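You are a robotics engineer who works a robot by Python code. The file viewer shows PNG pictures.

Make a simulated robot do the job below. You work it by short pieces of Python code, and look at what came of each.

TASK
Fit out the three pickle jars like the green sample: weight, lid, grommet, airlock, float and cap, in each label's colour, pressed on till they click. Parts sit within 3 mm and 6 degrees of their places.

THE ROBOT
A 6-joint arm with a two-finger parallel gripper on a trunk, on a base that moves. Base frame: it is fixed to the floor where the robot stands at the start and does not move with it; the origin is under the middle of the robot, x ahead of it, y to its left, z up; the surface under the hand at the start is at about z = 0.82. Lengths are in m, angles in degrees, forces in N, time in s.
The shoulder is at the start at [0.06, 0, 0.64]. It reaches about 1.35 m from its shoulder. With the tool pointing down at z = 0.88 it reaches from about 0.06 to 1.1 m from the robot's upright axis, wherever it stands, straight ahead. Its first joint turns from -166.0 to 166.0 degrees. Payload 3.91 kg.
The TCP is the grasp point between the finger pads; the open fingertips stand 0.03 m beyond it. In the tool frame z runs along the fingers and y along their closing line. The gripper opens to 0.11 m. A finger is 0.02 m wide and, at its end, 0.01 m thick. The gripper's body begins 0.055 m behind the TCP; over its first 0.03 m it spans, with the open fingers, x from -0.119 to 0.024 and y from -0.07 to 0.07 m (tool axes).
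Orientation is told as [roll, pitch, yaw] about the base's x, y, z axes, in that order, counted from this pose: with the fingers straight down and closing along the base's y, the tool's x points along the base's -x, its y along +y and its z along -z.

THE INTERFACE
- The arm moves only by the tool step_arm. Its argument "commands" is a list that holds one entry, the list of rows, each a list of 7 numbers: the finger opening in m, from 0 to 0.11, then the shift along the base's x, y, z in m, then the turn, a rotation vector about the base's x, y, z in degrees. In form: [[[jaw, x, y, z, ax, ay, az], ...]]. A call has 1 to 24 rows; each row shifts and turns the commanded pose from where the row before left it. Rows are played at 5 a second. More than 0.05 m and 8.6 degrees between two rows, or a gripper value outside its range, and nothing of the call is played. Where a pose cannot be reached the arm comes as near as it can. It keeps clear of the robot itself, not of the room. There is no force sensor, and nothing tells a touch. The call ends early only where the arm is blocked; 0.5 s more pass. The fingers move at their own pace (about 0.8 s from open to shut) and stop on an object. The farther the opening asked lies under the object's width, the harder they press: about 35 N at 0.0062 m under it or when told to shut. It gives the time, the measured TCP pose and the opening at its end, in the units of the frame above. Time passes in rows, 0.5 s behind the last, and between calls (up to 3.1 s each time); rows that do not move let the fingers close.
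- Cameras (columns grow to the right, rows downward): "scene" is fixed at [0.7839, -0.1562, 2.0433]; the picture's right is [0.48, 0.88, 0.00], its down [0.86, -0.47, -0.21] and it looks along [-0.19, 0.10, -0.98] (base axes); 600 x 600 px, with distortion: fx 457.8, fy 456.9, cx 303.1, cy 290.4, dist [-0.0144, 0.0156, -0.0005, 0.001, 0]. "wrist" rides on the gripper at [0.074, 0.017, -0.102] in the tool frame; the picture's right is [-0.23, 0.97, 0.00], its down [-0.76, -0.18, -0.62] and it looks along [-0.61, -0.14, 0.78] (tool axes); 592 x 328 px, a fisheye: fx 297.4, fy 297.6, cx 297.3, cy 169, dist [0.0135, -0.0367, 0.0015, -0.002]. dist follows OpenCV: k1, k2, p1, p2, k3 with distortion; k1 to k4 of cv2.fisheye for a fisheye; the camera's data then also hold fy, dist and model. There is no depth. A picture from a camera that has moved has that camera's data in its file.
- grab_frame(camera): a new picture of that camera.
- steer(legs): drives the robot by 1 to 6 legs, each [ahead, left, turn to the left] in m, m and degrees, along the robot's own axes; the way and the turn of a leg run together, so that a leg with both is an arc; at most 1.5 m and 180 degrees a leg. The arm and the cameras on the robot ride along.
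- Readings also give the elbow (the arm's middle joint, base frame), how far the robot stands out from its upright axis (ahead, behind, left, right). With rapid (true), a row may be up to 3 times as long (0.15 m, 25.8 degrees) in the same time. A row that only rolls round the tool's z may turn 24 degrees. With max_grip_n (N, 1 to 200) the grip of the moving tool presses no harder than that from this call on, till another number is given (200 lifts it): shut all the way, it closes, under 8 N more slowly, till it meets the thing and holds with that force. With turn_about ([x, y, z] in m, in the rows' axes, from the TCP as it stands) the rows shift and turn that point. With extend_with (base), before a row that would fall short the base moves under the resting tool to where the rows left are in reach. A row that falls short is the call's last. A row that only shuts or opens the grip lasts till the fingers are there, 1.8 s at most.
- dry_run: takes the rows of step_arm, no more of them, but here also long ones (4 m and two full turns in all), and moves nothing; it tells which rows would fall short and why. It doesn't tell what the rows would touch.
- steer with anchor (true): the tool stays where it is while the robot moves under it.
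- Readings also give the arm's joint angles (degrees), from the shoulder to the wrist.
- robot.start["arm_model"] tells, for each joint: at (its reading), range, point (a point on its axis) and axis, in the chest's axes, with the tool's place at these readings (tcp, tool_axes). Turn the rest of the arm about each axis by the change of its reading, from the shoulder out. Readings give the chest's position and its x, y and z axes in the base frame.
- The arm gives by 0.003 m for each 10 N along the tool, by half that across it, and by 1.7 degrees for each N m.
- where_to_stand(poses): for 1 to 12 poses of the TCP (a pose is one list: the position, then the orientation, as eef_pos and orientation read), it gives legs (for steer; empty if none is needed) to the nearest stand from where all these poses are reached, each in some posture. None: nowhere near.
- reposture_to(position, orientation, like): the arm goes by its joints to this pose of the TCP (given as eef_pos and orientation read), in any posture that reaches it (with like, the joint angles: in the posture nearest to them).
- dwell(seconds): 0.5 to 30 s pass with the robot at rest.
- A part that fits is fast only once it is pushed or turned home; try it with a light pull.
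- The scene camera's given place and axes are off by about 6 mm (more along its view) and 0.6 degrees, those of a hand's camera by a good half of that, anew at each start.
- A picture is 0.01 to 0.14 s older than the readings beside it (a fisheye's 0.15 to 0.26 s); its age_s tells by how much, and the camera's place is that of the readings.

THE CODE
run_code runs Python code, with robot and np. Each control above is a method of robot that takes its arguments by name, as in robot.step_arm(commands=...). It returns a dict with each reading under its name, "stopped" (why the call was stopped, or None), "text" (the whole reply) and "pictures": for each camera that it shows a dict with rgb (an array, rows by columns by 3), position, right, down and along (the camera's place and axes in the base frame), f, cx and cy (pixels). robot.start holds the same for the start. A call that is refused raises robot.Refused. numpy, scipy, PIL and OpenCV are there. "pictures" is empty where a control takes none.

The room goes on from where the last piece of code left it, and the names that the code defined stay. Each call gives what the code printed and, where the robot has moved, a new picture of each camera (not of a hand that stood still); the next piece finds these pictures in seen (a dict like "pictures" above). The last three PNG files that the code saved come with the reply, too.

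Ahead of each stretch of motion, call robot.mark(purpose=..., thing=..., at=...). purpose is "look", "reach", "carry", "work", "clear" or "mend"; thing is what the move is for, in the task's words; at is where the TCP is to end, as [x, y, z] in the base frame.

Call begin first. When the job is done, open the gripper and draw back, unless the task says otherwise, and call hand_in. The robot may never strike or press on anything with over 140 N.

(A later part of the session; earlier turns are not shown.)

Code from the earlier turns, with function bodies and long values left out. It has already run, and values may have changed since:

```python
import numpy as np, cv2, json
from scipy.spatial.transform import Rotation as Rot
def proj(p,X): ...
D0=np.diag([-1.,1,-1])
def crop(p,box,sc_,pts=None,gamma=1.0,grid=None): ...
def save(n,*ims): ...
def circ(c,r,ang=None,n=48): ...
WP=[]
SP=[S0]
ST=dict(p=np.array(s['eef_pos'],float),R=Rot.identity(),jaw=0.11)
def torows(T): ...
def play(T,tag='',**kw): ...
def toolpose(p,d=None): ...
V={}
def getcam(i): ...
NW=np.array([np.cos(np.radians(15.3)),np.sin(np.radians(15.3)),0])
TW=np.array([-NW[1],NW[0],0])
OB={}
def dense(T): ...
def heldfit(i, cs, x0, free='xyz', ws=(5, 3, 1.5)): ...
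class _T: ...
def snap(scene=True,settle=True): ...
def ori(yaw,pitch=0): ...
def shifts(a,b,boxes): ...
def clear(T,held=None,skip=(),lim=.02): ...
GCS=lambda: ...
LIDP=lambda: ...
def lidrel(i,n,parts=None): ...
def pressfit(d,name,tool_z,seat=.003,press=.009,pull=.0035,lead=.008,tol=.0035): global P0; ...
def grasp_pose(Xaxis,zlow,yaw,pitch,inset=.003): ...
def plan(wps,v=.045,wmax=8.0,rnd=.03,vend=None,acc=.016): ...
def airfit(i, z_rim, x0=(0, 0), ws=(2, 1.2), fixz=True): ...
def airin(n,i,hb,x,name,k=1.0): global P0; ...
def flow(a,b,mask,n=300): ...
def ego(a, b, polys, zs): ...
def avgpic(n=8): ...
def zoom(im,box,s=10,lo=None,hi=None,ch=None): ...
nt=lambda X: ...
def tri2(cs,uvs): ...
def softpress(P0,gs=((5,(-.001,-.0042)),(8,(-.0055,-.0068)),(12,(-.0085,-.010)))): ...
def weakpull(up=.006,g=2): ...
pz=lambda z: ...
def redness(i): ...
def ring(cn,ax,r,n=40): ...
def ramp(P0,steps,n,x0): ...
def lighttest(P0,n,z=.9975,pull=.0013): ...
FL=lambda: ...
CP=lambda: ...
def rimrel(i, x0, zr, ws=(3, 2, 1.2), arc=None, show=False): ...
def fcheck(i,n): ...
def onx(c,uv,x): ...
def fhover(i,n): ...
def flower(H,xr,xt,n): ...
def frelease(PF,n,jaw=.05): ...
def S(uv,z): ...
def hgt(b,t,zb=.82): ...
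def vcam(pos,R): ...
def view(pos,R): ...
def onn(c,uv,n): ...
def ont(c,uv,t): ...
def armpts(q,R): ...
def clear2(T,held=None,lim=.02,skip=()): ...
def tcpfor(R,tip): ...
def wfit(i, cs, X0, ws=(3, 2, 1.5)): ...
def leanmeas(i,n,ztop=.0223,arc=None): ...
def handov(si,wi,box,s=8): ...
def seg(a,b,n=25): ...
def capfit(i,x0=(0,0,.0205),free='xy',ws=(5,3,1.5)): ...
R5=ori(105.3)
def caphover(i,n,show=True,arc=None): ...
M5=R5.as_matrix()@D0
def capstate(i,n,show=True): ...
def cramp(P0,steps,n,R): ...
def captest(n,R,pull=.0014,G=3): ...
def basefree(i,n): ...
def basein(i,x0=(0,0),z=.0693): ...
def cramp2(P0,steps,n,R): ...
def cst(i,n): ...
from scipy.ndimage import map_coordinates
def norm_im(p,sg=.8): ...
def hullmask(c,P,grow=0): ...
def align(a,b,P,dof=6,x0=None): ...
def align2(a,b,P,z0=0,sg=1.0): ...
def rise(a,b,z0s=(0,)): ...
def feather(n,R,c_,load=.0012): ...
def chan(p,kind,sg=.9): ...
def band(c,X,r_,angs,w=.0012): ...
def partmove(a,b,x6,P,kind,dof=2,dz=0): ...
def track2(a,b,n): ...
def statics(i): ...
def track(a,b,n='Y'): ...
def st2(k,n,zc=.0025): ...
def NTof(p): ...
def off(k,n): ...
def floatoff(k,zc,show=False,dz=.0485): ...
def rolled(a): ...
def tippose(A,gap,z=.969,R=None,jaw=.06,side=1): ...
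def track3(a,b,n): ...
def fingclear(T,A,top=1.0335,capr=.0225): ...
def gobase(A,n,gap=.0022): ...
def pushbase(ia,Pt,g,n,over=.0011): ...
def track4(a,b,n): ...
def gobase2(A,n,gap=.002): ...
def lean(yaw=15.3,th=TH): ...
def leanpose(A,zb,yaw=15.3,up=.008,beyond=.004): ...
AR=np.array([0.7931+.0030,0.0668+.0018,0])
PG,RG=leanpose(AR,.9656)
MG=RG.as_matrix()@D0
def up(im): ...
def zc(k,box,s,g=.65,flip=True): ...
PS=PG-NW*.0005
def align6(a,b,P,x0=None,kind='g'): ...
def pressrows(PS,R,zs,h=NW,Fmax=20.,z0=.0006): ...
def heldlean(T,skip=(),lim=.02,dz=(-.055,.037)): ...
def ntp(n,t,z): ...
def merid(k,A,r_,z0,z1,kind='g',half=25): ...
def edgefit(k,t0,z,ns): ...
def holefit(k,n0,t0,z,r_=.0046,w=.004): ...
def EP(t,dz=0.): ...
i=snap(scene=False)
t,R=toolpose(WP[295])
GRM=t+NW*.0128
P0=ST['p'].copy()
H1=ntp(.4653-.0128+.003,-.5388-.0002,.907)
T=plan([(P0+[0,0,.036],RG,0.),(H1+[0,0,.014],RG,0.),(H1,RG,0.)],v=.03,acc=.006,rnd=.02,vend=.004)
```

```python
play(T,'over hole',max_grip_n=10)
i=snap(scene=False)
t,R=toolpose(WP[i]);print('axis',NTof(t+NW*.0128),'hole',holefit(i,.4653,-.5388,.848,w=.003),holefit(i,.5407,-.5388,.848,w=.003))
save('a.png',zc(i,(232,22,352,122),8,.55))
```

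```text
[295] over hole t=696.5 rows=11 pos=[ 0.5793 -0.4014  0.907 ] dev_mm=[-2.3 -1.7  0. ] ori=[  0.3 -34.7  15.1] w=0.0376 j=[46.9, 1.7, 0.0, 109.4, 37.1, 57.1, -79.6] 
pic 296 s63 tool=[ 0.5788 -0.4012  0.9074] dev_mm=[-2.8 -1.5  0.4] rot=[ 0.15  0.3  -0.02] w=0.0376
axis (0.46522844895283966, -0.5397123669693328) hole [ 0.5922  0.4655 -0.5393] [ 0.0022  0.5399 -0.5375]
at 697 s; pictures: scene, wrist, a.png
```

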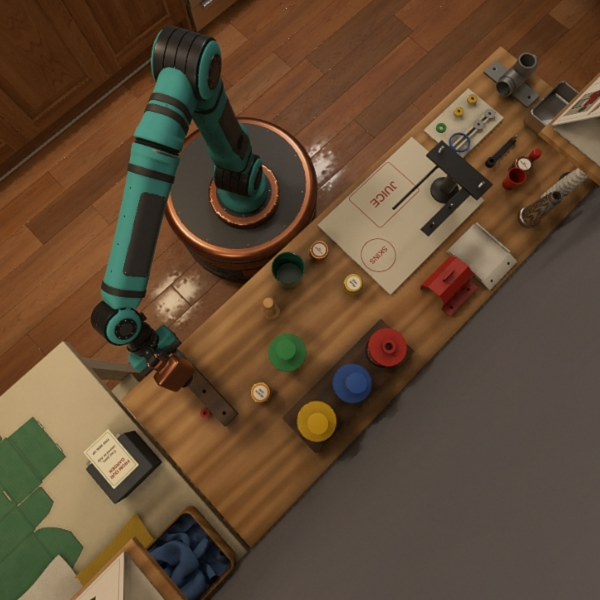

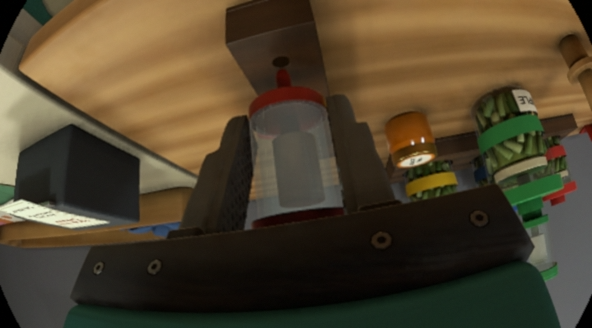

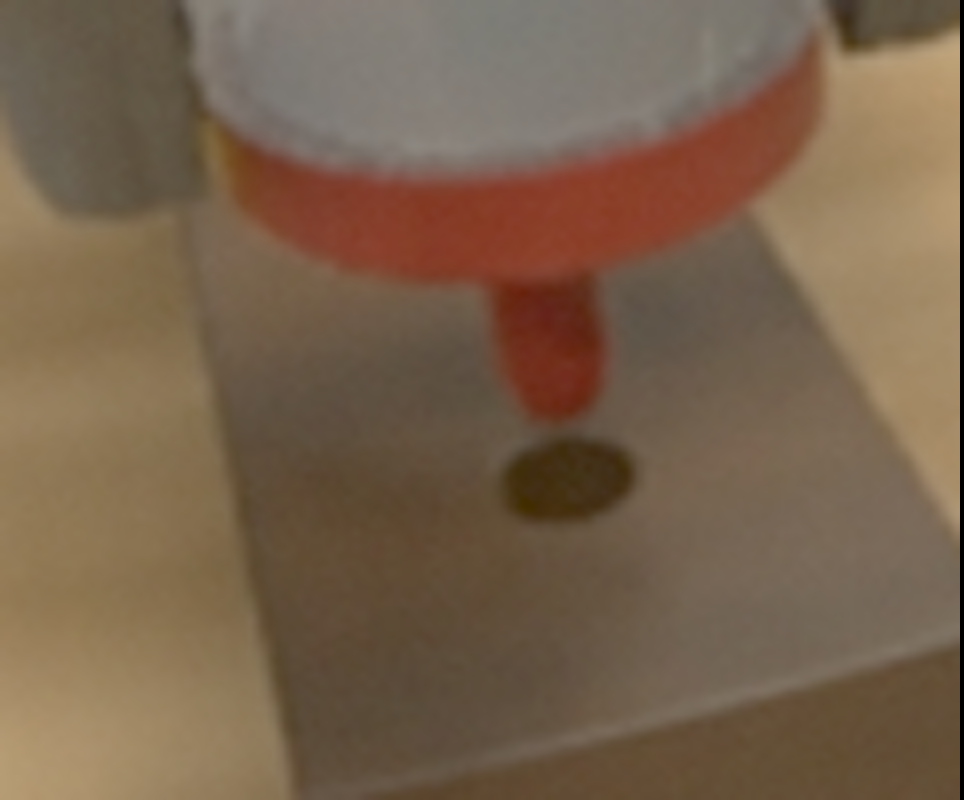

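```python
H1=H1+TW*.0004+NW*.0002;HZ=H1.copy();HZ[2]=0
play([(HZ+[0,0,z],RG,0.) for z in (.902,.896,.890,.884,.8805,.8785)],'set in rack',max_grip_n=5)
PARK={'R':ST['p'].copy()}
i=snap(scene=False,settle=False);print(WP[i]['e']['pos'])
OB['aRp']=(*ntp(.4654,-.539,0)[:2],.0225,.9125)
P0=ST['p'].copy();G0=np.r_[GRM[:2]+[.0028,.0014],.8575]
T=[(P0,RG,.058)]
_j=ST['jaw'];ST['jaw']=.058
T+=plan([(P0-MG[:,2]*.085,RG,.058),(P0-MG[:,2]*.085+[0,0,.035]+NW*.04,ori(35,-22),.05),(G0+[0,0,.12],ori(90,-3),.04),(G0+[0,0,.075],R5,.038),(G0+[0,0,.03],R5,.038)],v=.04,acc=.012,rnd=.02,wmax=8.2,vend=.01);ST['jaw']=_j
print(len(T),clear(dense(T)),fingclear([(q+[0,0,.12],R,j) for q,R,j in T[1:]],ntp(.4654+.003,-.539,0)));print(robot.dry_run(commands=[torows(T)])['text'])
save('a.png',zc(i,(222,22,362,232),4,.55))
```

```text
[296] set in rack t=698.6 rows=6 pos=[ 0.5787 -0.4002  0.8789] dev_mm=[-3.  -0.9  0.4] ori=[  0.3 -34.9  15.1] w=0.0378 j=[46.9, 2.4, 0.0, 111.6, 38.4, 54.7, -81.8] 
pic 297 s63 tool=[ 0.5787 -0.4     0.8793] dev_mm=[-3.  -0.7  0.8] rot=[ 0.18  0.2  -0.06] w=0.0378
[ 0.5787 -0.4002  0.8789]
19 {('fingers', 'rack0'): (0.0002, 0), ('fingers', 'rack1'): (0.0002, 0), ('fingers', 'rack2'): (0.0129, 0), ('fingers', 'aRp'): (-0.0084, 0), ('fingers', 'rack3'): (0.0098, 37), ('fingers', 'rack4'): (0.0095, 37), ('fingers', 'rack5'): (0.0095, 37), ('fingers', 'rack6'): (0.0104, 37)} [-3.9 -4.7]
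every row is in reach
at 699 s; pictures: scene, wrist, a.png
```

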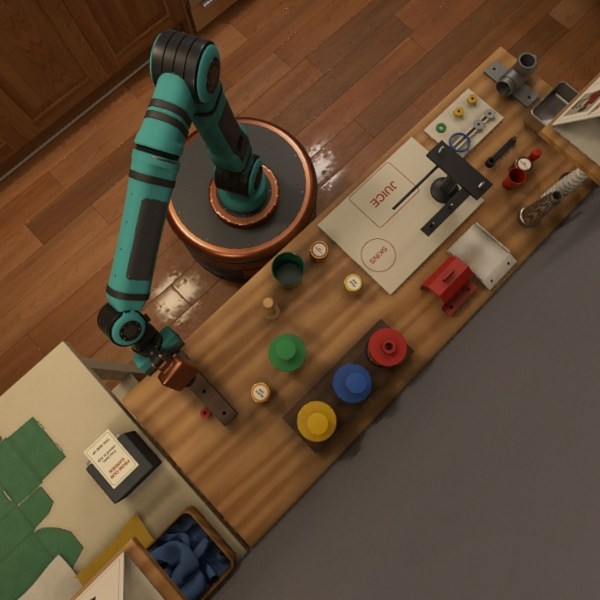

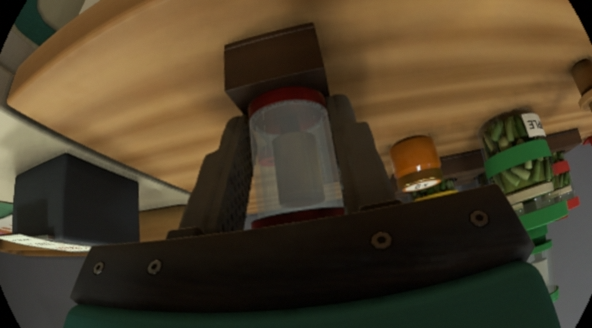

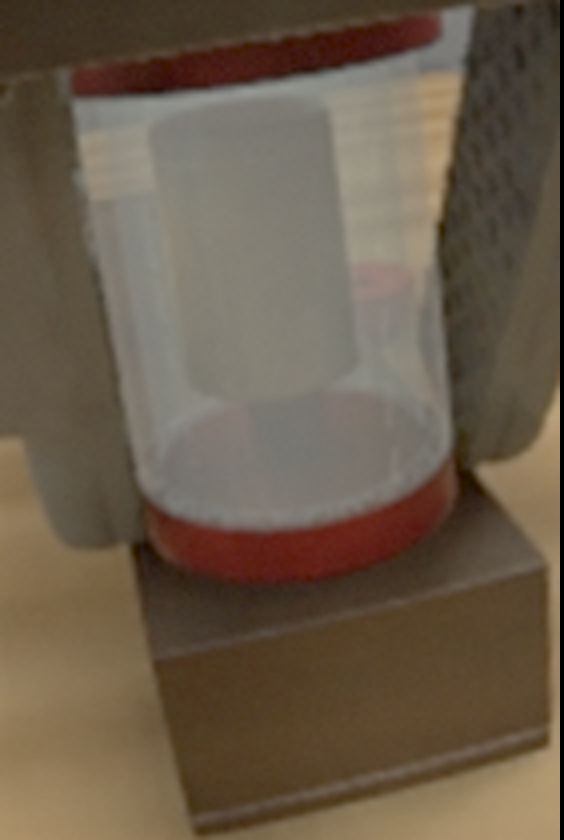

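```python
def fingclear2(T,A,top=1.0335,skip=0):
    w=[9,9]
    for q,R,j in dense(T)[skip:]:
        M=R.as_matrix()@D0
        for k,s in enumerate((1,-1)):
            X=np.array([q+M@[x,s*(j/2+y),z] for x in(-.01,-.005,0,.005,.01) for y in(0,.012) for z in np.linspace(-.055,.0293,22)])
            r_=np.hypot(*(X[:,:2]-A[:2]).T);need=np.where(X[:,2]>top-.012,.0225,.019);d=np.where(X[:,2]>top,np.hypot(np.maximum(r_-.0225,0),X[:,2]-top),r_-need);w[k]=min(w[k],d.min())
    return np.round(np.array(w)*1e3,1)
fc=fingclear2(T,ntp(.4654+.003,-.539,0),.9125,2);print(fc)
if fc.min()>4:
    robot.mark(purpose='mend',thing='red grommet',at=list(np.round(G0,3)))
    play(T,'to grommet',max_grip_n=200)
    i=snap(scene=False);t,R=toolpose(WP[i])
    x,E,q=heldfit(i,[(0,V['rg'],'all',None),(0,V['rgh'],'all',None)],R.T@(GRM-t),free='xy',ws=(5,3,1.5));print(x,q)
    save('a.png',crop(WP[i],(230,20,360,150),6,pts=E,grid=10,gamma=.7))
```

```text
[10.4  9.6]
[297] to grommet t=703.2 rows=19 pos=[ 0.7102 -0.4032  0.8874] dev_mm=[-3.8 -2.3 -0.1] ori=[  0.    0.1 105.5] w=0.0385 j=[31.8, 17.2, 0.0, 87.7, -0.1, 74.7, -137.1] 
pic 298 s63 tool=[ 0.7099 -0.4031  0.8873] dev_mm=[-4.1 -2.2 -0.2] rot=[-0.15  0.08  0.04] w=0.0385
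[-0.0001 -0.0015  0.0537] 0.3945389269949933
at 704 s; pictures: scene, wrist, a.png
```

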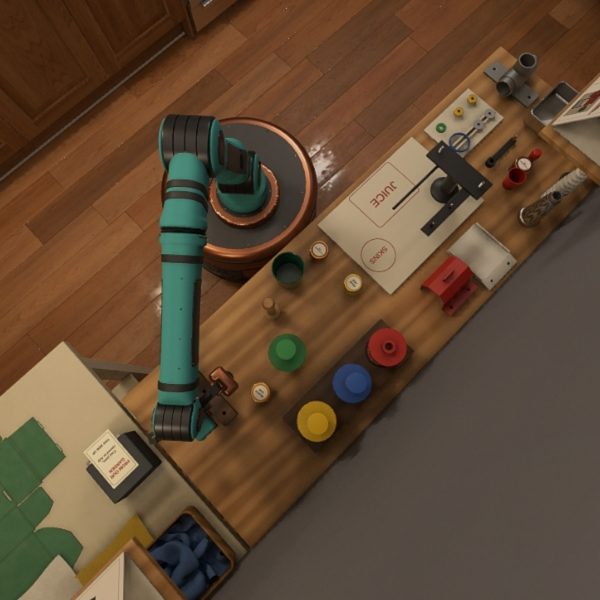

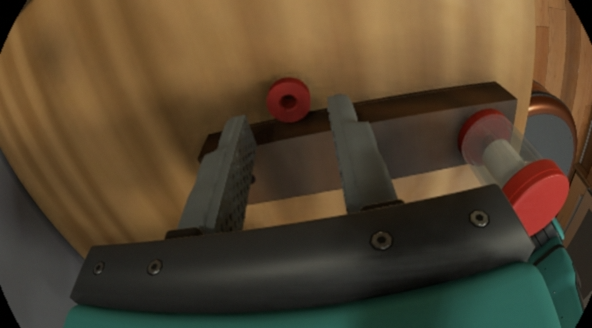

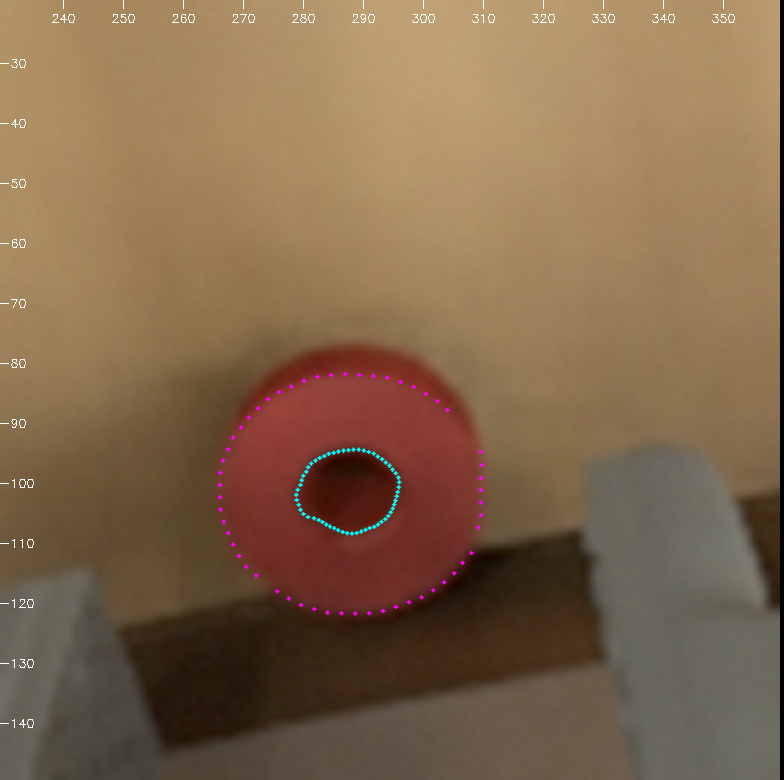

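```python
G1=G0+M5@np.array([0.0002,-.0011,0])
play([(G1+[0,0,z],R5,j) for z,j in ((.021,.036),(.011,.034),(.004,.032),(0,.030),(0,0.))],'grip gR',max_grip_n=200)
HG=(.0125,.022,.0375,.025)
GL=np.array([AR[0],AR[1]-.0004,1.001])
T=plan([(G1+[0,0,.12],R5,0.),(np.r_[G1[:2]+TW[:2]*.08+NW[:2]*.04,1.105],R5,0.),(np.r_[GL[:2]-TW[:2]*.03,1.105],R5,0.),(GL+[0,0,.05],R5,0.),(GL,R5,0.)],v=.048,acc=.014,rnd=.05,vend=.006)
print(len(T),clear(dense(T),held=HG,skip=('jR','jRc')))
```

```text
[298] grip gR t=705.4 rows=5 pos=[ 0.7118 -0.4025  0.8569] dev_mm=[-3.3 -1.7 -0.6] ori=[  0.1  -0.1 105.3] w=0.0223 j=[31.8, 18.0, 0.0, 89.9, 0.0, 72.0, -137.1] 
19 {('fingers', 'rack3'): (0.0047, 0), ('fingers', 'rack4'): (-0.0007, 0), ('fingers', 'rack5'): (-0.0007, 1), ('fingers', 'rack6'): (0.0051, 0), ('held', 'rack3'): (0.018, 0), ('held', 'rack4'): (-0.0004, 2), ('held', 'rack5'): (0.0003, 0), ('held', 'rack6'): (0.0196, 2)}
at 705 s; pictures: scene, wrist
```

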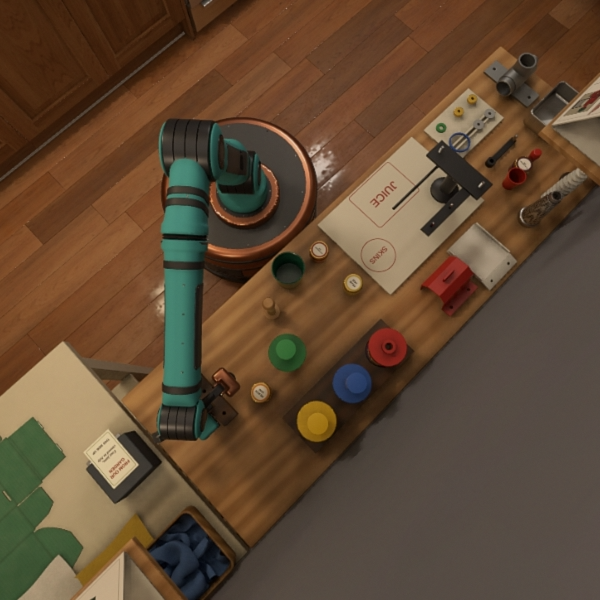

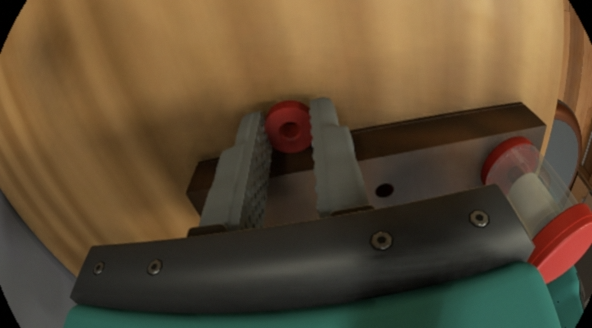

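```python
robot.mark(purpose='mend',thing='red grommet',at=[0.793,0.0668,0.989])
play(T,'carry gR')
i=snap(scene=False)
def gromover(i,n,zg=.0235):
    X,rel,q=lidrel(i,n,LIDP()[:3])
    x,E,q2=heldfit(i,[(0,V['rg'],np.r_[-50:51:5.,130:231:5.],None),(0,V['rgh'],'all',None)],(0,0,zg),free='xy',ws=(4,2,1.5))
    print('lid',X,rel,q,'grommet',x,round(float(q2),2),'lid-grommet',np.round((rel-x)*1e3,2));return rel,x,E
rel,x,E=gromover(i,'R')
save('a.png',crop(WP[i],(230,40,360,170),6,pts=E,grid=10,gamma=.7))
```

```text
[298] carry gR t=710.4 rows=19 pos=[0.7952 0.0661 0.9997] dev_mm=[-0.9 -2.1 -1.3] ori=[  0.1   0.  105.3] w=0.0223 j=[-5.1, 13.5, 0.0, 81.0, 0.0, 85.4, -100.2] 
pic 299 s63 tool=[0.7942 0.0665 1.0007] dev_mm=[-1.9 -1.7 -0.3] rot=[-0.05  0.15  0.04] w=0.0223
lid [0.7929 0.0681 0.9467] [-0.0019  0.0007  0.054 ] 0.38 grommet [-0.0006  0.0001  0.0235] 0.38 lid-grommet [-1.25  0.6  30.49]
at 711 s; pictures: scene, wrist, a.png
```

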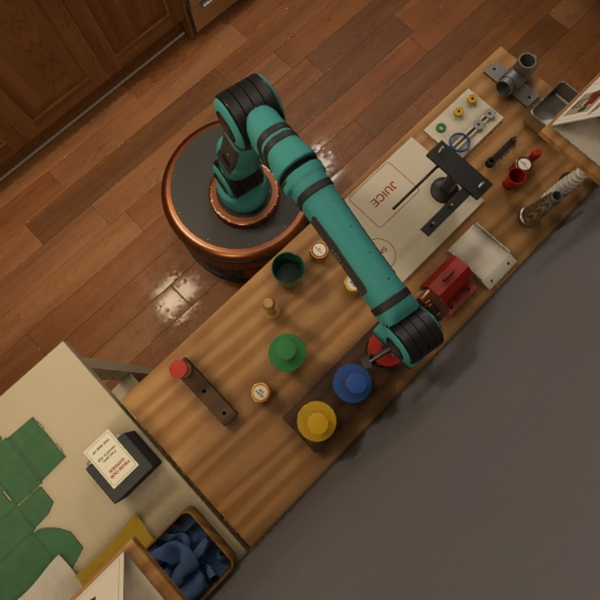

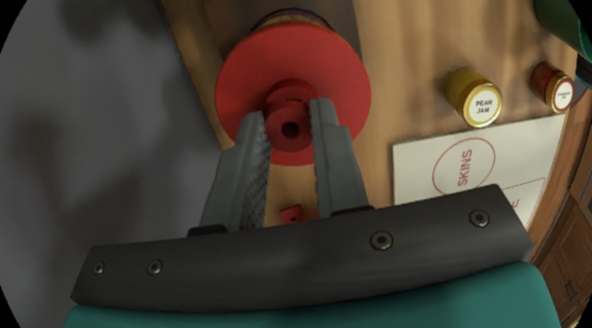

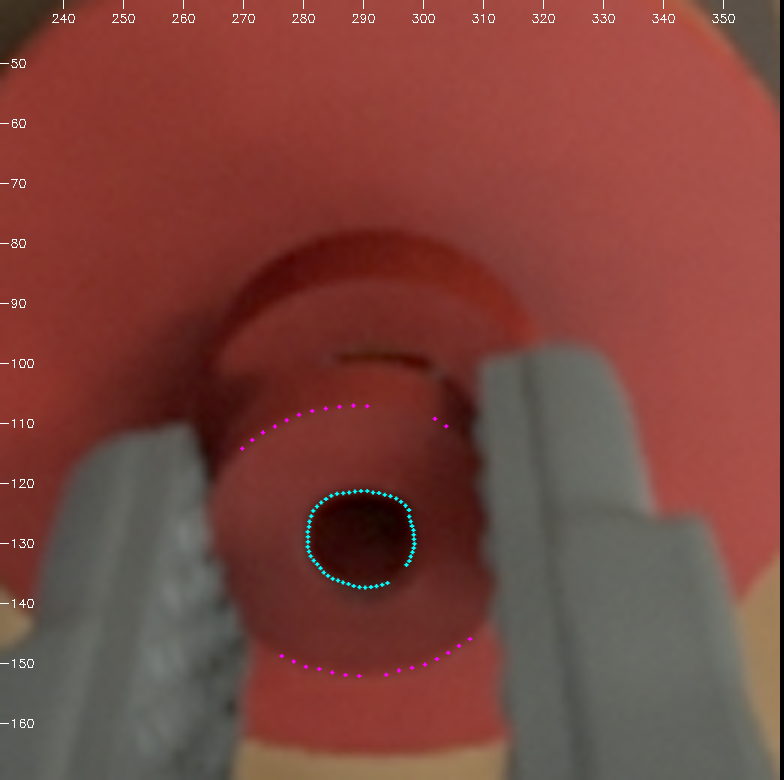

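```python
GL=GL+M5@np.array([-.00105,.0003,0]);GL[2]=0
play([(GL+[0,0,z],R5,0.) for z in (.9995,.997,.9945,.9925,.9912)],'enter gR')
i=snap(scene=False);rel,x,E=gromover(i,'R')
print(heldfit(i,[(0,V['rg'],np.r_[-50:51:5.,130:231:5.],None)],(x[0],x[1],.0235),free='xyz',ws=(2,1.5))[::2])
```

```text
[299] enter gR t=712.2 rows=5 pos=[0.793  0.0669 0.9915] dev_mm=[-2.5 -2.2  0.3] ori=[  0.1   0.  105.3] w=0.0223 j=[-5.2, 13.4, 0.0, 82.1, 0.0, 84.4, -100.1] 
pic 300 s63 tool=[0.7928 0.0668 0.9913] dev_mm=[-2.7 -2.4  0.1] rot=[-0.04  0.09  0.02] w=0.0223
lid [0.7931 0.0673 0.9467] [-0.0005 -0.0005  0.0446] 0.47 grommet [-0.0006  0.0001  0.0235] 0.29 lid-grommet [ 0.15 -0.58 21.09]
(array([0.0005, 0.0003, 0.0207]), np.float64(0.09568969517674851))
at 713 s; pictures: scene, wrist
```

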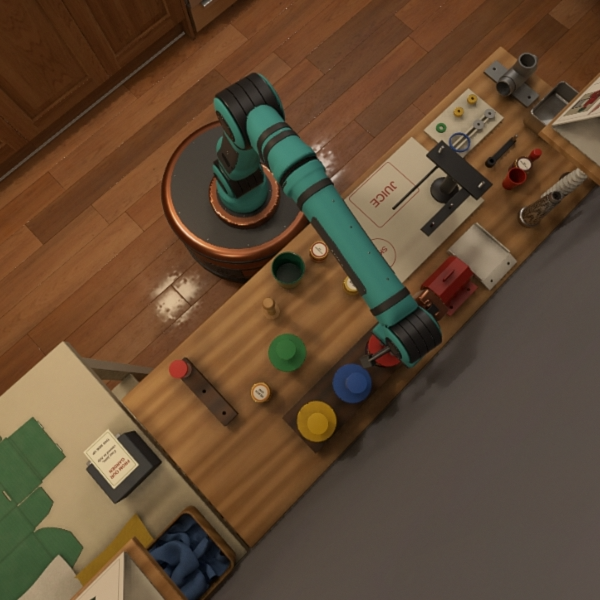

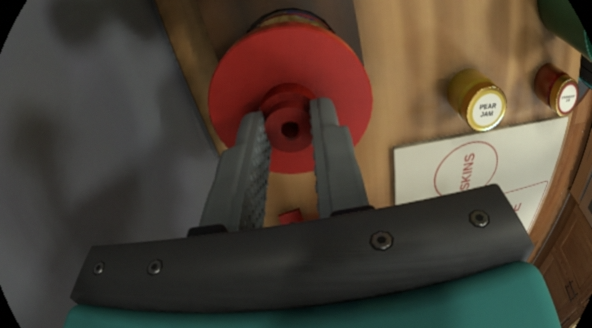

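```python
robot.mark(purpose='work',thing='red grommet',at=[0.793,0.067,0.989])
GL=GL+M5@np.array([0,-.0002,0]);prev=300
for zs in ((.9900,.9888,.9880),(.9870,.9860),(.9850,.9840),(.9830,.9822)):
    play([(GL+[0,0,z],R5,0.) for z in zs],'press gR')
    i=snap(scene=False,settle=False);rel,x,E=gromover(i,'R');rise(prev,i);shifts(prev,i,{'grom':(274,112,306,148)});prev=i
```

```text
[300] press gR t=713.4 rows=3 pos=[0.7923 0.0677 0.9899] dev_mm=[-3.4 -1.5  1.9] ori=[  0.1   0.  105.3] w=0.0223 j=[-5.2, 13.5, 0.0, 82.2, 0.0, 84.3, -100.1] 
pic 301 s63 tool=[0.7925 0.0681 0.9898] dev_mm=[-3.2 -1.1  1.8] rot=[0.01 0.12 0.03] w=0.0223
lid [0.7926 0.0681 0.9459] [ 0.     -0.0002  0.0439] 0.39 grommet [-0.0007  0.0001  0.0235] 0.4 lid-grommet [ 0.66 -0.23 20.41]
300 301 cmd -3.2 pose -1.48 moved [ 0.15  0.48 -0.86] rot [-0.02 -0.02 -0.  ] 0.3
300 301 [('grom', array([-0.01,  0.02]))]
[301] press gR t=713.9 rows=2 pos=[0.7924 0.0668 0.9888] dev_mm=[-3.3 -2.4  2.8] ori=[  0.1   0.1 105.3] w=0.0223 j=[-5.3, 13.4, 0.0, 82.3, -0.1, 84.1, -100.1] 
pic 302 s63 tool=[0.7929 0.0666 0.9893] dev_mm=[-2.8 -2.5  3.3] rot=[-0.14  0.05 -0.  ] w=0.0223
lid [0.7928 0.0669 0.9464] [-0.0004  0.      0.0429] 0.36 grommet [-0.0005  0.0001  0.0235] 0.36 lid-grommet [ 0.2  -0.11 19.44]
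301 302 cmd -2.0 pose -0.54 moved [ 0.21 -0.31 -1.24] rot [-0.03  0.02 -0.01] 0.5
301 302 [('grom', array([ 0.15, -0.01]))]
[302] press gR t=714.4 rows=2 pos=[0.7923 0.0668 0.9888] dev_mm=[-3.4 -2.4  4.8] ori=[  0.    0.1 105.3] w=0.0223 j=[-5.3, 13.4, 0.0, 82.3, -0.1, 84.1, -100.1] 
pic 303 s63 tool=[0.7929 0.0666 0.9893] dev_mm=[-2.9 -2.5  5.3] rot=[-0.13 -0.03 -0.01] w=0.0223
lid [0.7928 0.0669 0.9465] [-0.0004  0.      0.0428] 0.38 grommet [-0.0006  0.0002  0.0235] 0.35 lid-grommet [ 0.21 -0.15 19.28]
302 303 cmd -2.0 pose 0.0 moved [-0.15  0.02  0.08] rot [-0.02 -0.08  0.01] 0.25
302 303 [('grom', array([-0.02,  0.04]))]
[303] press gR t=715.0 rows=2 pos=[0.7923 0.0667 0.9888] dev_mm=[-3.4 -2.5  6.6] ori=[  0.    0.  105.3] w=0.0223 j=[-5.2, 13.5, 0.0, 82.3, 0.0, 84.1, -100.1] 
pic 304 s63 tool=[0.7928 0.0666 0.9893] dev_mm=[-2.9 -2.6  7.1] rot=[-0.03 -0.01 -0.01] w=0.0223
lid [0.7927 0.0669 0.9464] [-0.0003  0.      0.0429] 0.35 grommet [-0.0006  0.0002  0.0235] 0.24 lid-grommet [ 0.25 -0.2  19.42]
303 304 cmd -1.8 pose 0.01 moved [-0.13 -0.05  0.05] rot [ 0.08 -0.03 -0.02] 0.19
303 304 [('grom', array([-0.  , -0.03]))]
at 715 s; pictures: scene, wrist
```

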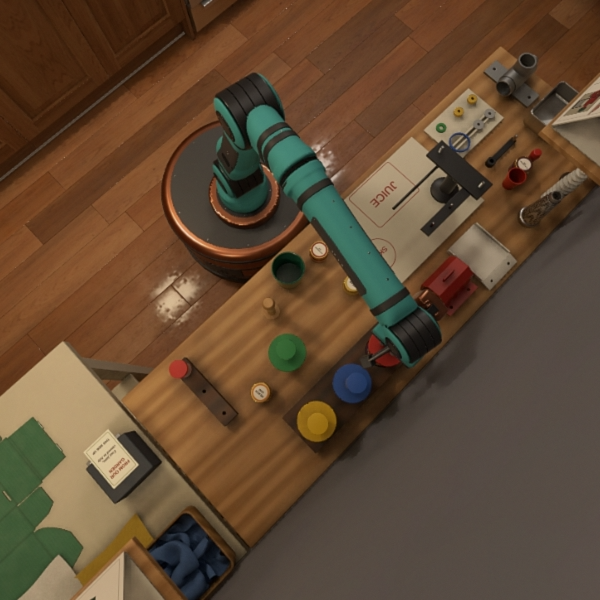

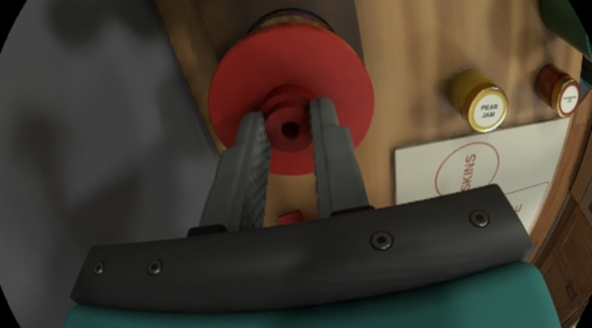

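```python
play([(GL+[0,0,z],R5,0.) for z in (.985,.9875,.9895,.9905,.9912)],'light pull')
i=snap(scene=False);rel,x,E=gromover(i,'R');rise(304,i)
```

```text
[304] light pull t=716.1 rows=5 pos=[0.7925 0.0668 0.9888] dev_mm=[-3.2 -2.4 -2.4] ori=[  0.1   0.  105.3] w=0.0223 j=[-5.2, 13.4, 0.0, 82.3, 0.0, 84.2, -100.1] 
pic 305 s63 tool=[0.7928 0.0666 0.9893] dev_mm=[-2.9 -2.6 -1.9] rot=[-0.05  0.08 -0.01] w=0.0223
lid [0.7927 0.0669 0.9464] [-0.0004  0.      0.0429] 0.39 grommet [-0.0007  0.0002  0.0235] 0.39 lid-grommet [ 0.28 -0.15 19.42]
304 305 cmd 9.0 pose -0.01 moved [ 0.12  0.03 -0.03] rot [-0.02  0.1   0.01] 0.3
at 717 s; pictures: scene, wrist
```

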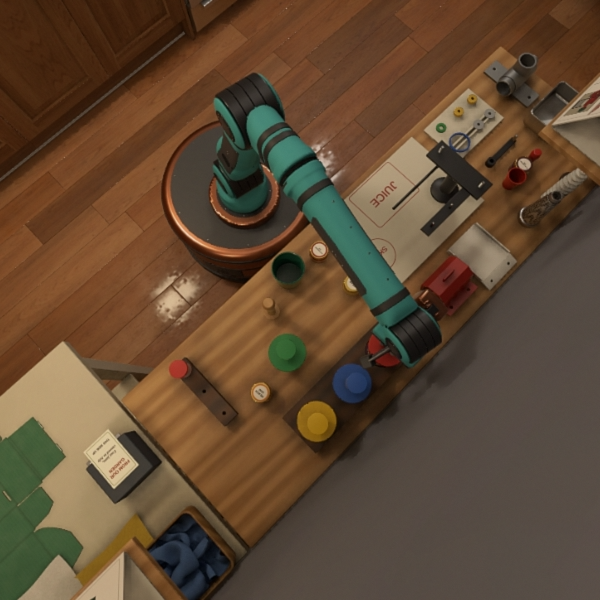

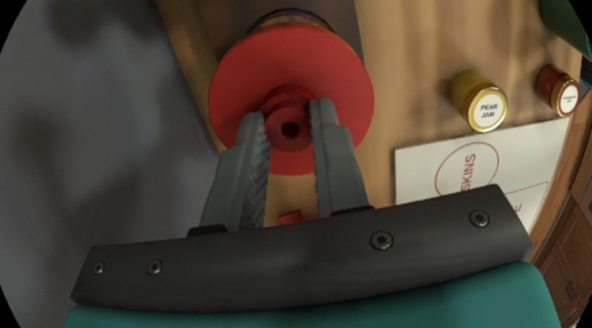

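```python
GRJ=GL.copy();OB['jRc']=(0.7927,0.067,0.016,0.969)
PK=PARK['R']+[0,0,.0007];P0=GL+[0,0,.9895]
robot.mark(purpose='mend',thing='red airlock',at=list(np.round(PK,3)))
T=[(P0,R5,0.),(P0,R5,.036)]
_p,_j=ST['p'].copy(),ST['jaw'];ST['p']=P0.copy();ST['jaw']=.036
T+=plan([(P0+[0,0,.07],R5,.04),(P0+[0,0,.115]-NW*.04-TW*.03,ori(98,-2),.05),(PK-MG[:,2]*.10+[0,0,.13]+TW*.04,ori(22,-32),.058),(PK-MG[:,2]*.10,RG,.058),(PK-MG[:,2]*.012,RG,.056)],v=.047,acc=.014,rnd=.04,wmax=8.2,vend=.008);ST['p'],ST['jaw']=_p,_j
print(len(T),clear(dense(T),skip=('jR','jRc')),fingclear2(T,ntp(.4654+.003,-.539,0),.9125,2));print(robot.dry_run(commands=[torows(T[:24])])['text'])
print(np.round([NTof(t[0])+(t[0][2],) for t in T],3))
```

```text
23 {('fingers', 'aRp'): (0.0051, 44), ('fingers', 'rack0'): (0.0109, 45), ('fingers', 'rack1'): (0.0138, 45)} [9.4 8.6]
every row is in reach
[[ 0.786 -0.143  0.99 ]
 [ 0.786 -0.143  0.99 ]
 [ 0.786 -0.143  1.003]
 [ 0.786 -0.143  1.031]
 [ 0.775 -0.151  1.069]
 [ 0.747 -0.173  1.097]
 [ 0.713 -0.203  1.103]
 [ 0.68  -0.235  1.102]
 [ 0.646 -0.266  1.101]
 [ 0.613 -0.298  1.099]
 [ 0.579 -0.329  1.098]
 [ 0.545 -0.361  1.097]
 [ 0.512 -0.392  1.095]
 [ 0.478 -0.424  1.094]
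 [ 0.445 -0.455  1.093]
 [ 0.412 -0.487  1.088]
 [ 0.398 -0.51   1.053]
 [ 0.398 -0.524  1.009]
 [ 0.403 -0.535  0.965]
 [ 0.419 -0.539  0.932]
 [ 0.434 -0.539  0.91 ]
 [ 0.444 -0.539  0.895]
 [ 0.449 -0.539  0.889]]
at 717 s; pictures: scene, wrist
```

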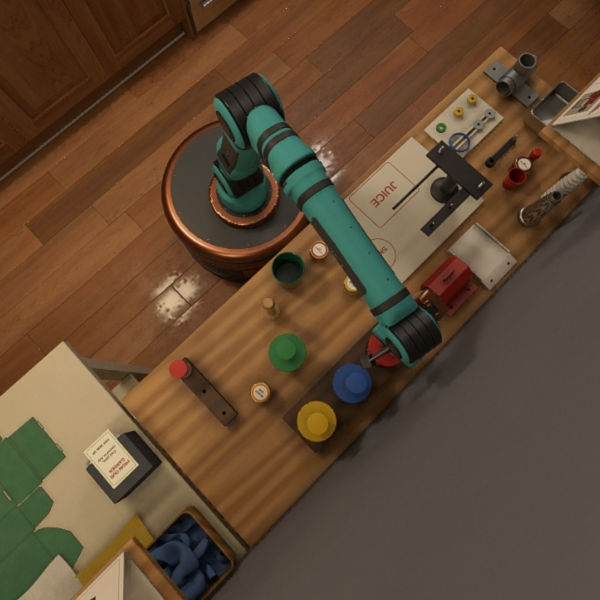

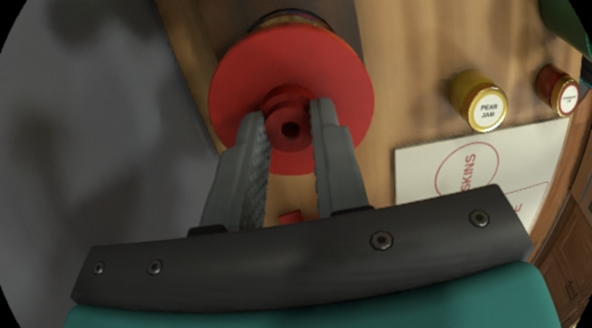

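```python
play(T,'to airlock')
i=snap(scene=False)
def sidefit(k,A0,zb,show=True):
    # axis of an upright airlock seen by the leaning camera: base rim + cap skirt edges
    c=getcam(k);im=WP[k]['rgb'].astype(float);g=np.log(im+8)
    def score(x):
        A=A0[:2]+x[:2]*1e-3;v=c['position'][:2]-A;a0=np.arctan2(v[1],v[0]);s=0
        for z,r_,hf in((zb,.019,60),(zb+.0061,.019,60),(zb+.0539,.0223,65)):
            a=a0+np.radians(np.linspace(-hf,hf,25));f=lambda dz:np.array([map_coordinates(g[...,ch],proj(c,np.c_[A[0]+r_*np.cos(a),A[1]+r_*np.sin(a),np.full(25,z+x[2]*1e-3+dz)])[:,::-1].T,order=1) for ch in range(3)])
            s+=np.sqrt(np.linalg.norm(f(.0004)-f(-.0004),axis=0)).mean()
        return -s
    from scipy.optimize import minimize
    best=min((minimize(score,np.r_[NW[:2]*a_+TW[:2]*b_,c_],method='Nelder-Mead',options=dict(xatol=.02,fatol=1e-4,initial_simplex=np.r_[NW[:2]*a_+TW[:2]*b_,c_]+np.vstack([np.zeros(3),np.eye(3)*.5]))) for a_ in(-1,1) for b_ in(0,) for c_ in(-.7,.7)),key=lambda o:o.fun)
    A=np.r_[A0[:2]+best.x[:2]*1e-3,zb+best.x[2]*1e-3];t,R=toolpose(WP[k]);d=A-t;h=R[:,2].copy();h[2]=0;h/=np.linalg.norm(h);s_=np.array([-h[1],h[0],0])
    return A,np.round(np.array([d@h,d@s_,d[2]])*1e3,2),round(best.fun,2)
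print(sidefit(i,ntp(.4654,-.539,0),.848)); print(sidefit(289,np.array([.7931,.0668,0]),.9682),sidefit(285,np.array([.7931,.0668,0]),.9682))
```

```text
[305] to airlock t=722.5 rows=23 pos=[ 0.5727 -0.4045  0.8894] dev_mm=[-2.3 -3.4  0.4] ori=[  0.2 -34.7  15.4] w=0.0556 j=[47.6, 2.0, 0.0, 111.0, 37.9, 56.1, -81.8] 
pic 306 s63 tool=[ 0.572  -0.403   0.8898] dev_mm=[-3.  -1.9  0.8] rot=[0.13 0.32 0.23] w=0.0556
(array([ 0.5909, -0.3958,  0.8502]), array([ 20.11,   1.74, -39.66]), np.float64(-2.84))
(array([0.7936, 0.0672, 0.968 ]), array([ 13.05,  -0.07, -30.42]), np.float64(-2.6)) (array([0.793 , 0.0674, 0.9681]), array([ 20.37,   0.1 , -40.12]), np.float64(-2.41))
at 723 s; pictures: scene, wrist
```

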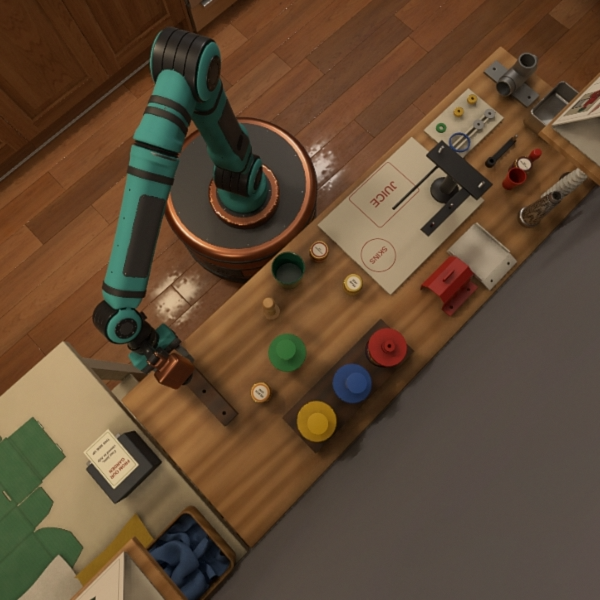

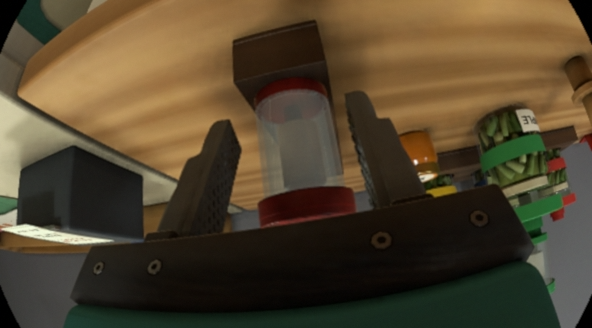

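```python
PK=PK+TW*.0011+[0,0,.0008]
play([(PK-MG[:,2]*.007,RG,.052),(PK-MG[:,2]*.003,RG,.047),(PK,RG,.043),(PK,RG,0.)],'lean grip',max_grip_n=5)
i=snap(scene=False);A,inh,q=sidefit(i,ntp(.4654,-.539,0),.8495);print(A,inh,q);print(sidefit(297,ntp(.4654,-.539,0),.8489))
OB.pop('aRp',None)
# jar axis in command space from the earlier leaning poses at this jar
JR=np.array([0.7929,0.0669,0])+np.array([.0029,.0016,0])
PSR=JR-NW*inh[0]*1e-3-TW*inh[1]*1e-3+[0,0,.9682-inh[2]*1e-3];print(PSR,PS)
T=plan([(PK+[0,0,.06],RG,0.),(PK+[0,0,.22]+NW*.03+TW*.03,RG,0.),(PSR-NW*.05-TW*.05+[0,0,.12],RG,0.),(PSR+[0,0,.08],RG,0.),(PSR+[0,0,.028],RG,0.)],v=.045,acc=.010,rnd=.05,vend=.005)
print(len(T),clear(dense(T),skip=('jR','jRc')),heldlean(dense(T),skip=('jR',)));print(robot.dry_run(commands=[torows(T[:24])])['text'])
```

```text
[306] lean grip t=724.7 rows=4 pos=[ 0.578  -0.4001  0.8797] dev_mm=[-3.4 -1.9 -0.3] ori=[  0.3 -34.9  15.3] w=0.0378 j=[46.9, 2.4, 0.0, 111.6, 38.5, 54.9, -82.0] 
pic 307 s63 tool=[ 0.5776 -0.3999  0.8793] dev_mm=[-3.8 -1.7 -0.7] rot=[0.22 0.17 0.15] w=0.0378
[ 0.5903 -0.3961  0.8486] [ 13.23   0.18 -30.77] -2.91
(array([ 0.5916, -0.3968,  0.8489]), array([ 13.3 ,  -0.36, -30.4 ]), np.float64(-2.85))
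[0.7831 0.0648 0.999 ] [0.7833 0.0651 0.9984]
22 {('fingers', 'rack0'): (0.0064, 0), ('fingers', 'rack1'): (0.0064, 0), ('fingers', 'rack2'): (0.0165, 0)} {'rack0': (-0.0113, 1), 'rack1': (-0.0182, 0), 'rack2': (0.0034, 0), 'jRc': (0.003, 43)}
every row is in reach
at 725 s; pictures: scene, wrist
```

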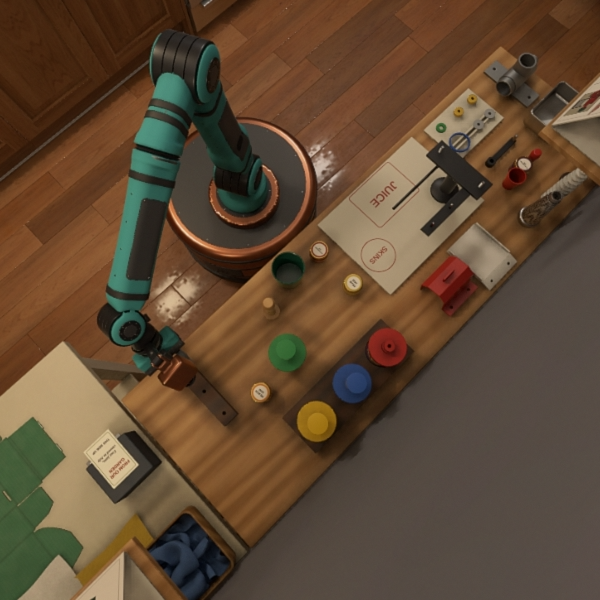

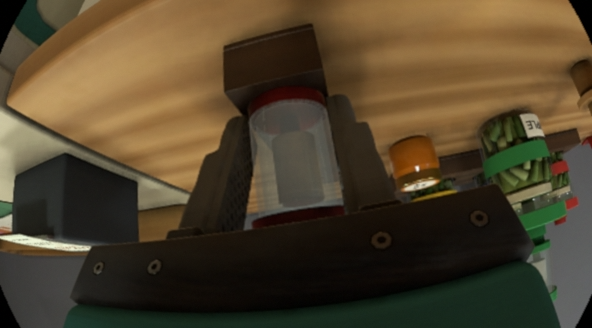

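```python
robot.mark(purpose='mend',thing='red airlock',at=list(np.round(PSR,3)))
play(T,'carry aR',max_grip_n=8)
i=snap(scene=False);t,R=toolpose(WP[i])
A,inh2,q=sidefit(i,t+NW*.013,t[2]-.0308);print(A,inh2,q)
def topfit(k,A0,z0,circles,w=1.):
    c=getcam(k);g=np.log(WP[k]['rgb'].astype(float)+8)
    def score(x):
        A=A0[:2]+x[:2]*1e-3;v=c['position'][:2]-A;a0=np.arctan2(v[1],v[0]);s=0
        for dz,r_,angs in circles:
            a=a0+np.radians(angs);f=lambda dr:np.array([map_coordinates(g[...,ch],proj(c,np.c_[A[0]+(r_+dr)*np.cos(a),A[1]+(r_+dr)*np.sin(a),np.full(len(a),z0+dz)])[:,::-1].T,order=1,mode='nearest') for ch in range(3)])
            s+=np.linalg.norm(f(.0005)-f(-.0005),axis=0).mean()
        return -s
    G=[(score(np.array([a,b])),a,b) for a in np.arange(-3,3.1,.25) for b in np.arange(-3,3.1,.25)];s,a,b=min(G)
    G=[(score(np.array([a+u,b+v])),a+u,b+v) for u in np.arange(-.25,.26,.05) for v in np.arange(-.25,.26,.05)];s,a,b=min(G)
    return np.r_[A0[:2]+np.array([a,b])*1e-3,z0],round(s,2)
Gm,q=topfit(i,np.array([.7929,.0669]),.9683,[(0,.0047,np.arange(0,360,12.))]);print('bore',Gm,q,'bore-axis n,t',np.round(np.array(NTof(Gm-A))*1e3,2))
c=getcam(i);pts=[proj(c,circ(Gm,r_,n=24)) for r_ in(.0047,.01235)]+[proj(c,circ((A[0],A[1],A[2]-.0222),.002,n=10))]+[proj(c,circ((Gm[0],Gm[1],.9594),.0158,n=30))]
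save('a.png',np.hstack([up(crop(WP[i],(245,20,325,110),8,pts=pts,gamma=.55)),zc(i,(245,20,325,110),8,.55)]))
```

```text
[307] carry aR t=730.1 rows=22 pos=[0.7807 0.0637 1.028 ] dev_mm=[-2.4 -1.1  1. ] ori=[  0.  -35.   15.3] w=0.0377 j=[-3.1, 1.0, 0.0, 97.4, 9.5, 47.6, -16.7] 
pic 308 s63 tool=[0.7803 0.0636 1.0273] dev_mm=[-2.8 -1.3  0.3] rot=[-0.02  0.08  0.08] w=0.0374
[0.7928 0.0684 0.9938] [ 13.33   1.35 -33.49] -0.85
bore [0.7922 0.0657 0.9683] -0.1 bore-axis n,t [-1.3  -2.43]
at 731 s; pictures: scene, wrist, a.png
```

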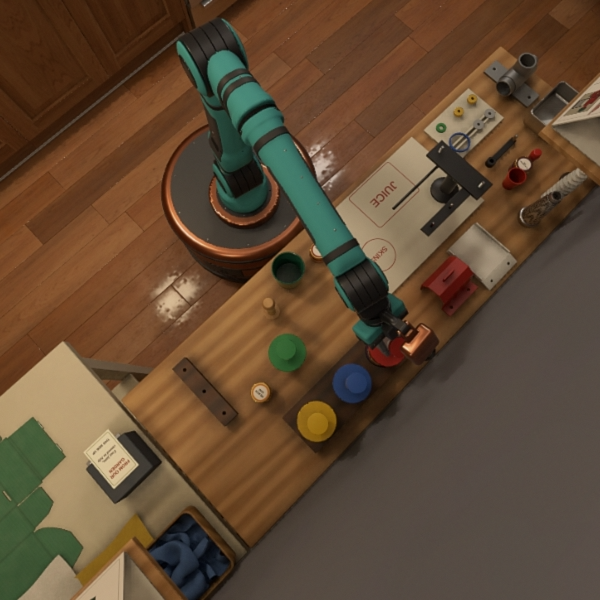

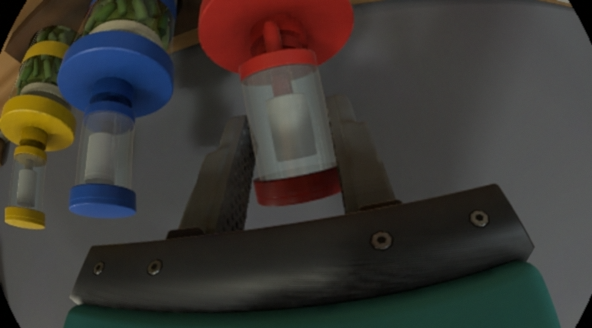

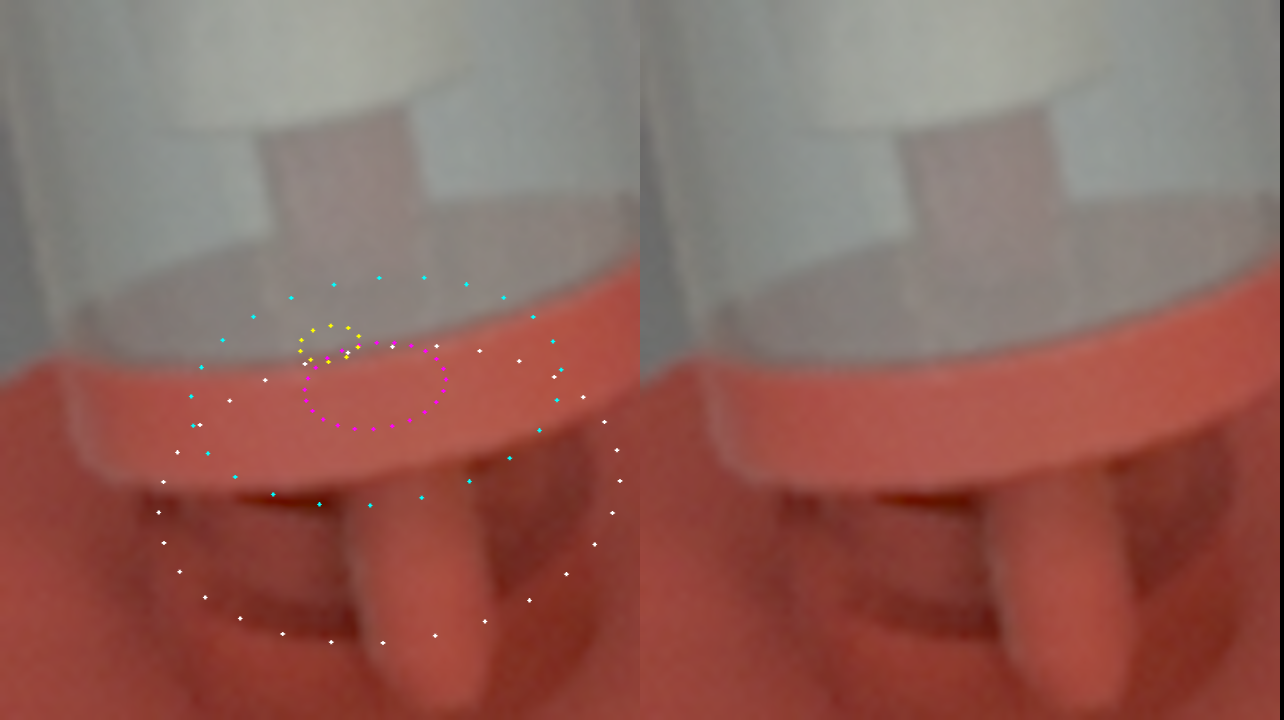

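```python
save('a.png',zc(308,(200,0,400,240),4.5,.6))
S=robot.grab_frame(camera='scene')['pictures']['scene'];SP.append(S)
a=SP[63]['rgb'].astype(float);b=S['rgb'].astype(float)
save('b.png',np.hstack([cv2.resize(x[230:480,160:440].astype(np.uint8),None,fx=2.6,fy=2.6,interpolation=cv2.INTER_CUBIC) for x in(a,b)]))
def airpose(k,x0):
    # x: base-bottom centre (h,s,z in mm from the TCP), pitch, roll in degrees
    c=getcam(k);g=np.log(WP[k]['rgb'].astype(float)+8);t,R=toolpose(WP[k]);h=R[:,2].copy();h[2]=0;h/=np.linalg.norm(h);s_=np.array([-h[1],h[0],0]);Z=np.array([0,0,1.])
    def frame(x):
        Q=Rot.from_rotvec(np.radians(x[3])*s_+np.radians(x[4])*h).as_matrix();return t+(h*x[0]+s_*x[1]+Z*x[2])*1e-3,Q@h,Q@s_,Q@Z
    def ring(x,z,r_,a): 
        O,u,v,w=frame(x);return O+w*z+r_*(np.outer(np.cos(a),u)+np.outer(np.sin(a),v))
    arcs=[(0,.019,60),(.0061,.019,60),(.0539,.0223,65)]
    def score(x):
        s=0
        for z,r_,hf in arcs:
            a=np.radians(180+np.linspace(-hf,hf,25));f=lambda dz:np.array([map_coordinates(g[...,ch],proj(c,ring(x,z+dz,r_,a))[:,::-1].T,order=1,mode='nearest') for ch in range(3)])
            s+=np.sqrt(np.linalg.norm(f(.0005)-f(-.0005),axis=0)).mean()
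        return -s
    return frame,ring,score,c
frame,ring,score,c=airpose(308,None)
def pix(P):return proj(c,P)
from scipy.optimize import least_squares as LS
# hand-picked: near points of base bottom, base top, cap bottom; stem tip
def res(x):
    O,u,v,w=frame(x);o=[]
    for z,r_,px in((0,.019,(277,50.8)),(.0061,.019,(279,66)),(.0539,.0223,(297,174))):
        o+=list(pix(ring(x,z,r_,np.array([np.pi])))[0]-px)
    o+=list(pix([O-w*.0215])[0]-(271.5,21.5));return np.array(o)*np.tile([.3,1],4)
o=LS(res,[5,0,-30,20,0]);print(np.round(o.x,1),np.round(o.fun,1))
pts=[pix(ring(o.x,z,r_,np.radians(np.arange(0,360,10.)))) for z,r_ in((0,.019),(.0061,.019),(.0539,.0223),(.0649,.0223),(-.0215,.002))]
save('c.png',up(crop(WP[308],(200,0,400,240),4,pts=pts,gamma=.6)))
```

```text
[  4.2   2.5 -52.7  25.    0.4] [-0.6  1.1 -0.4 -1.   0.4  0.1  0.8 -0.1]
at 731 s; pictures: a.png, b.png, c.png
```

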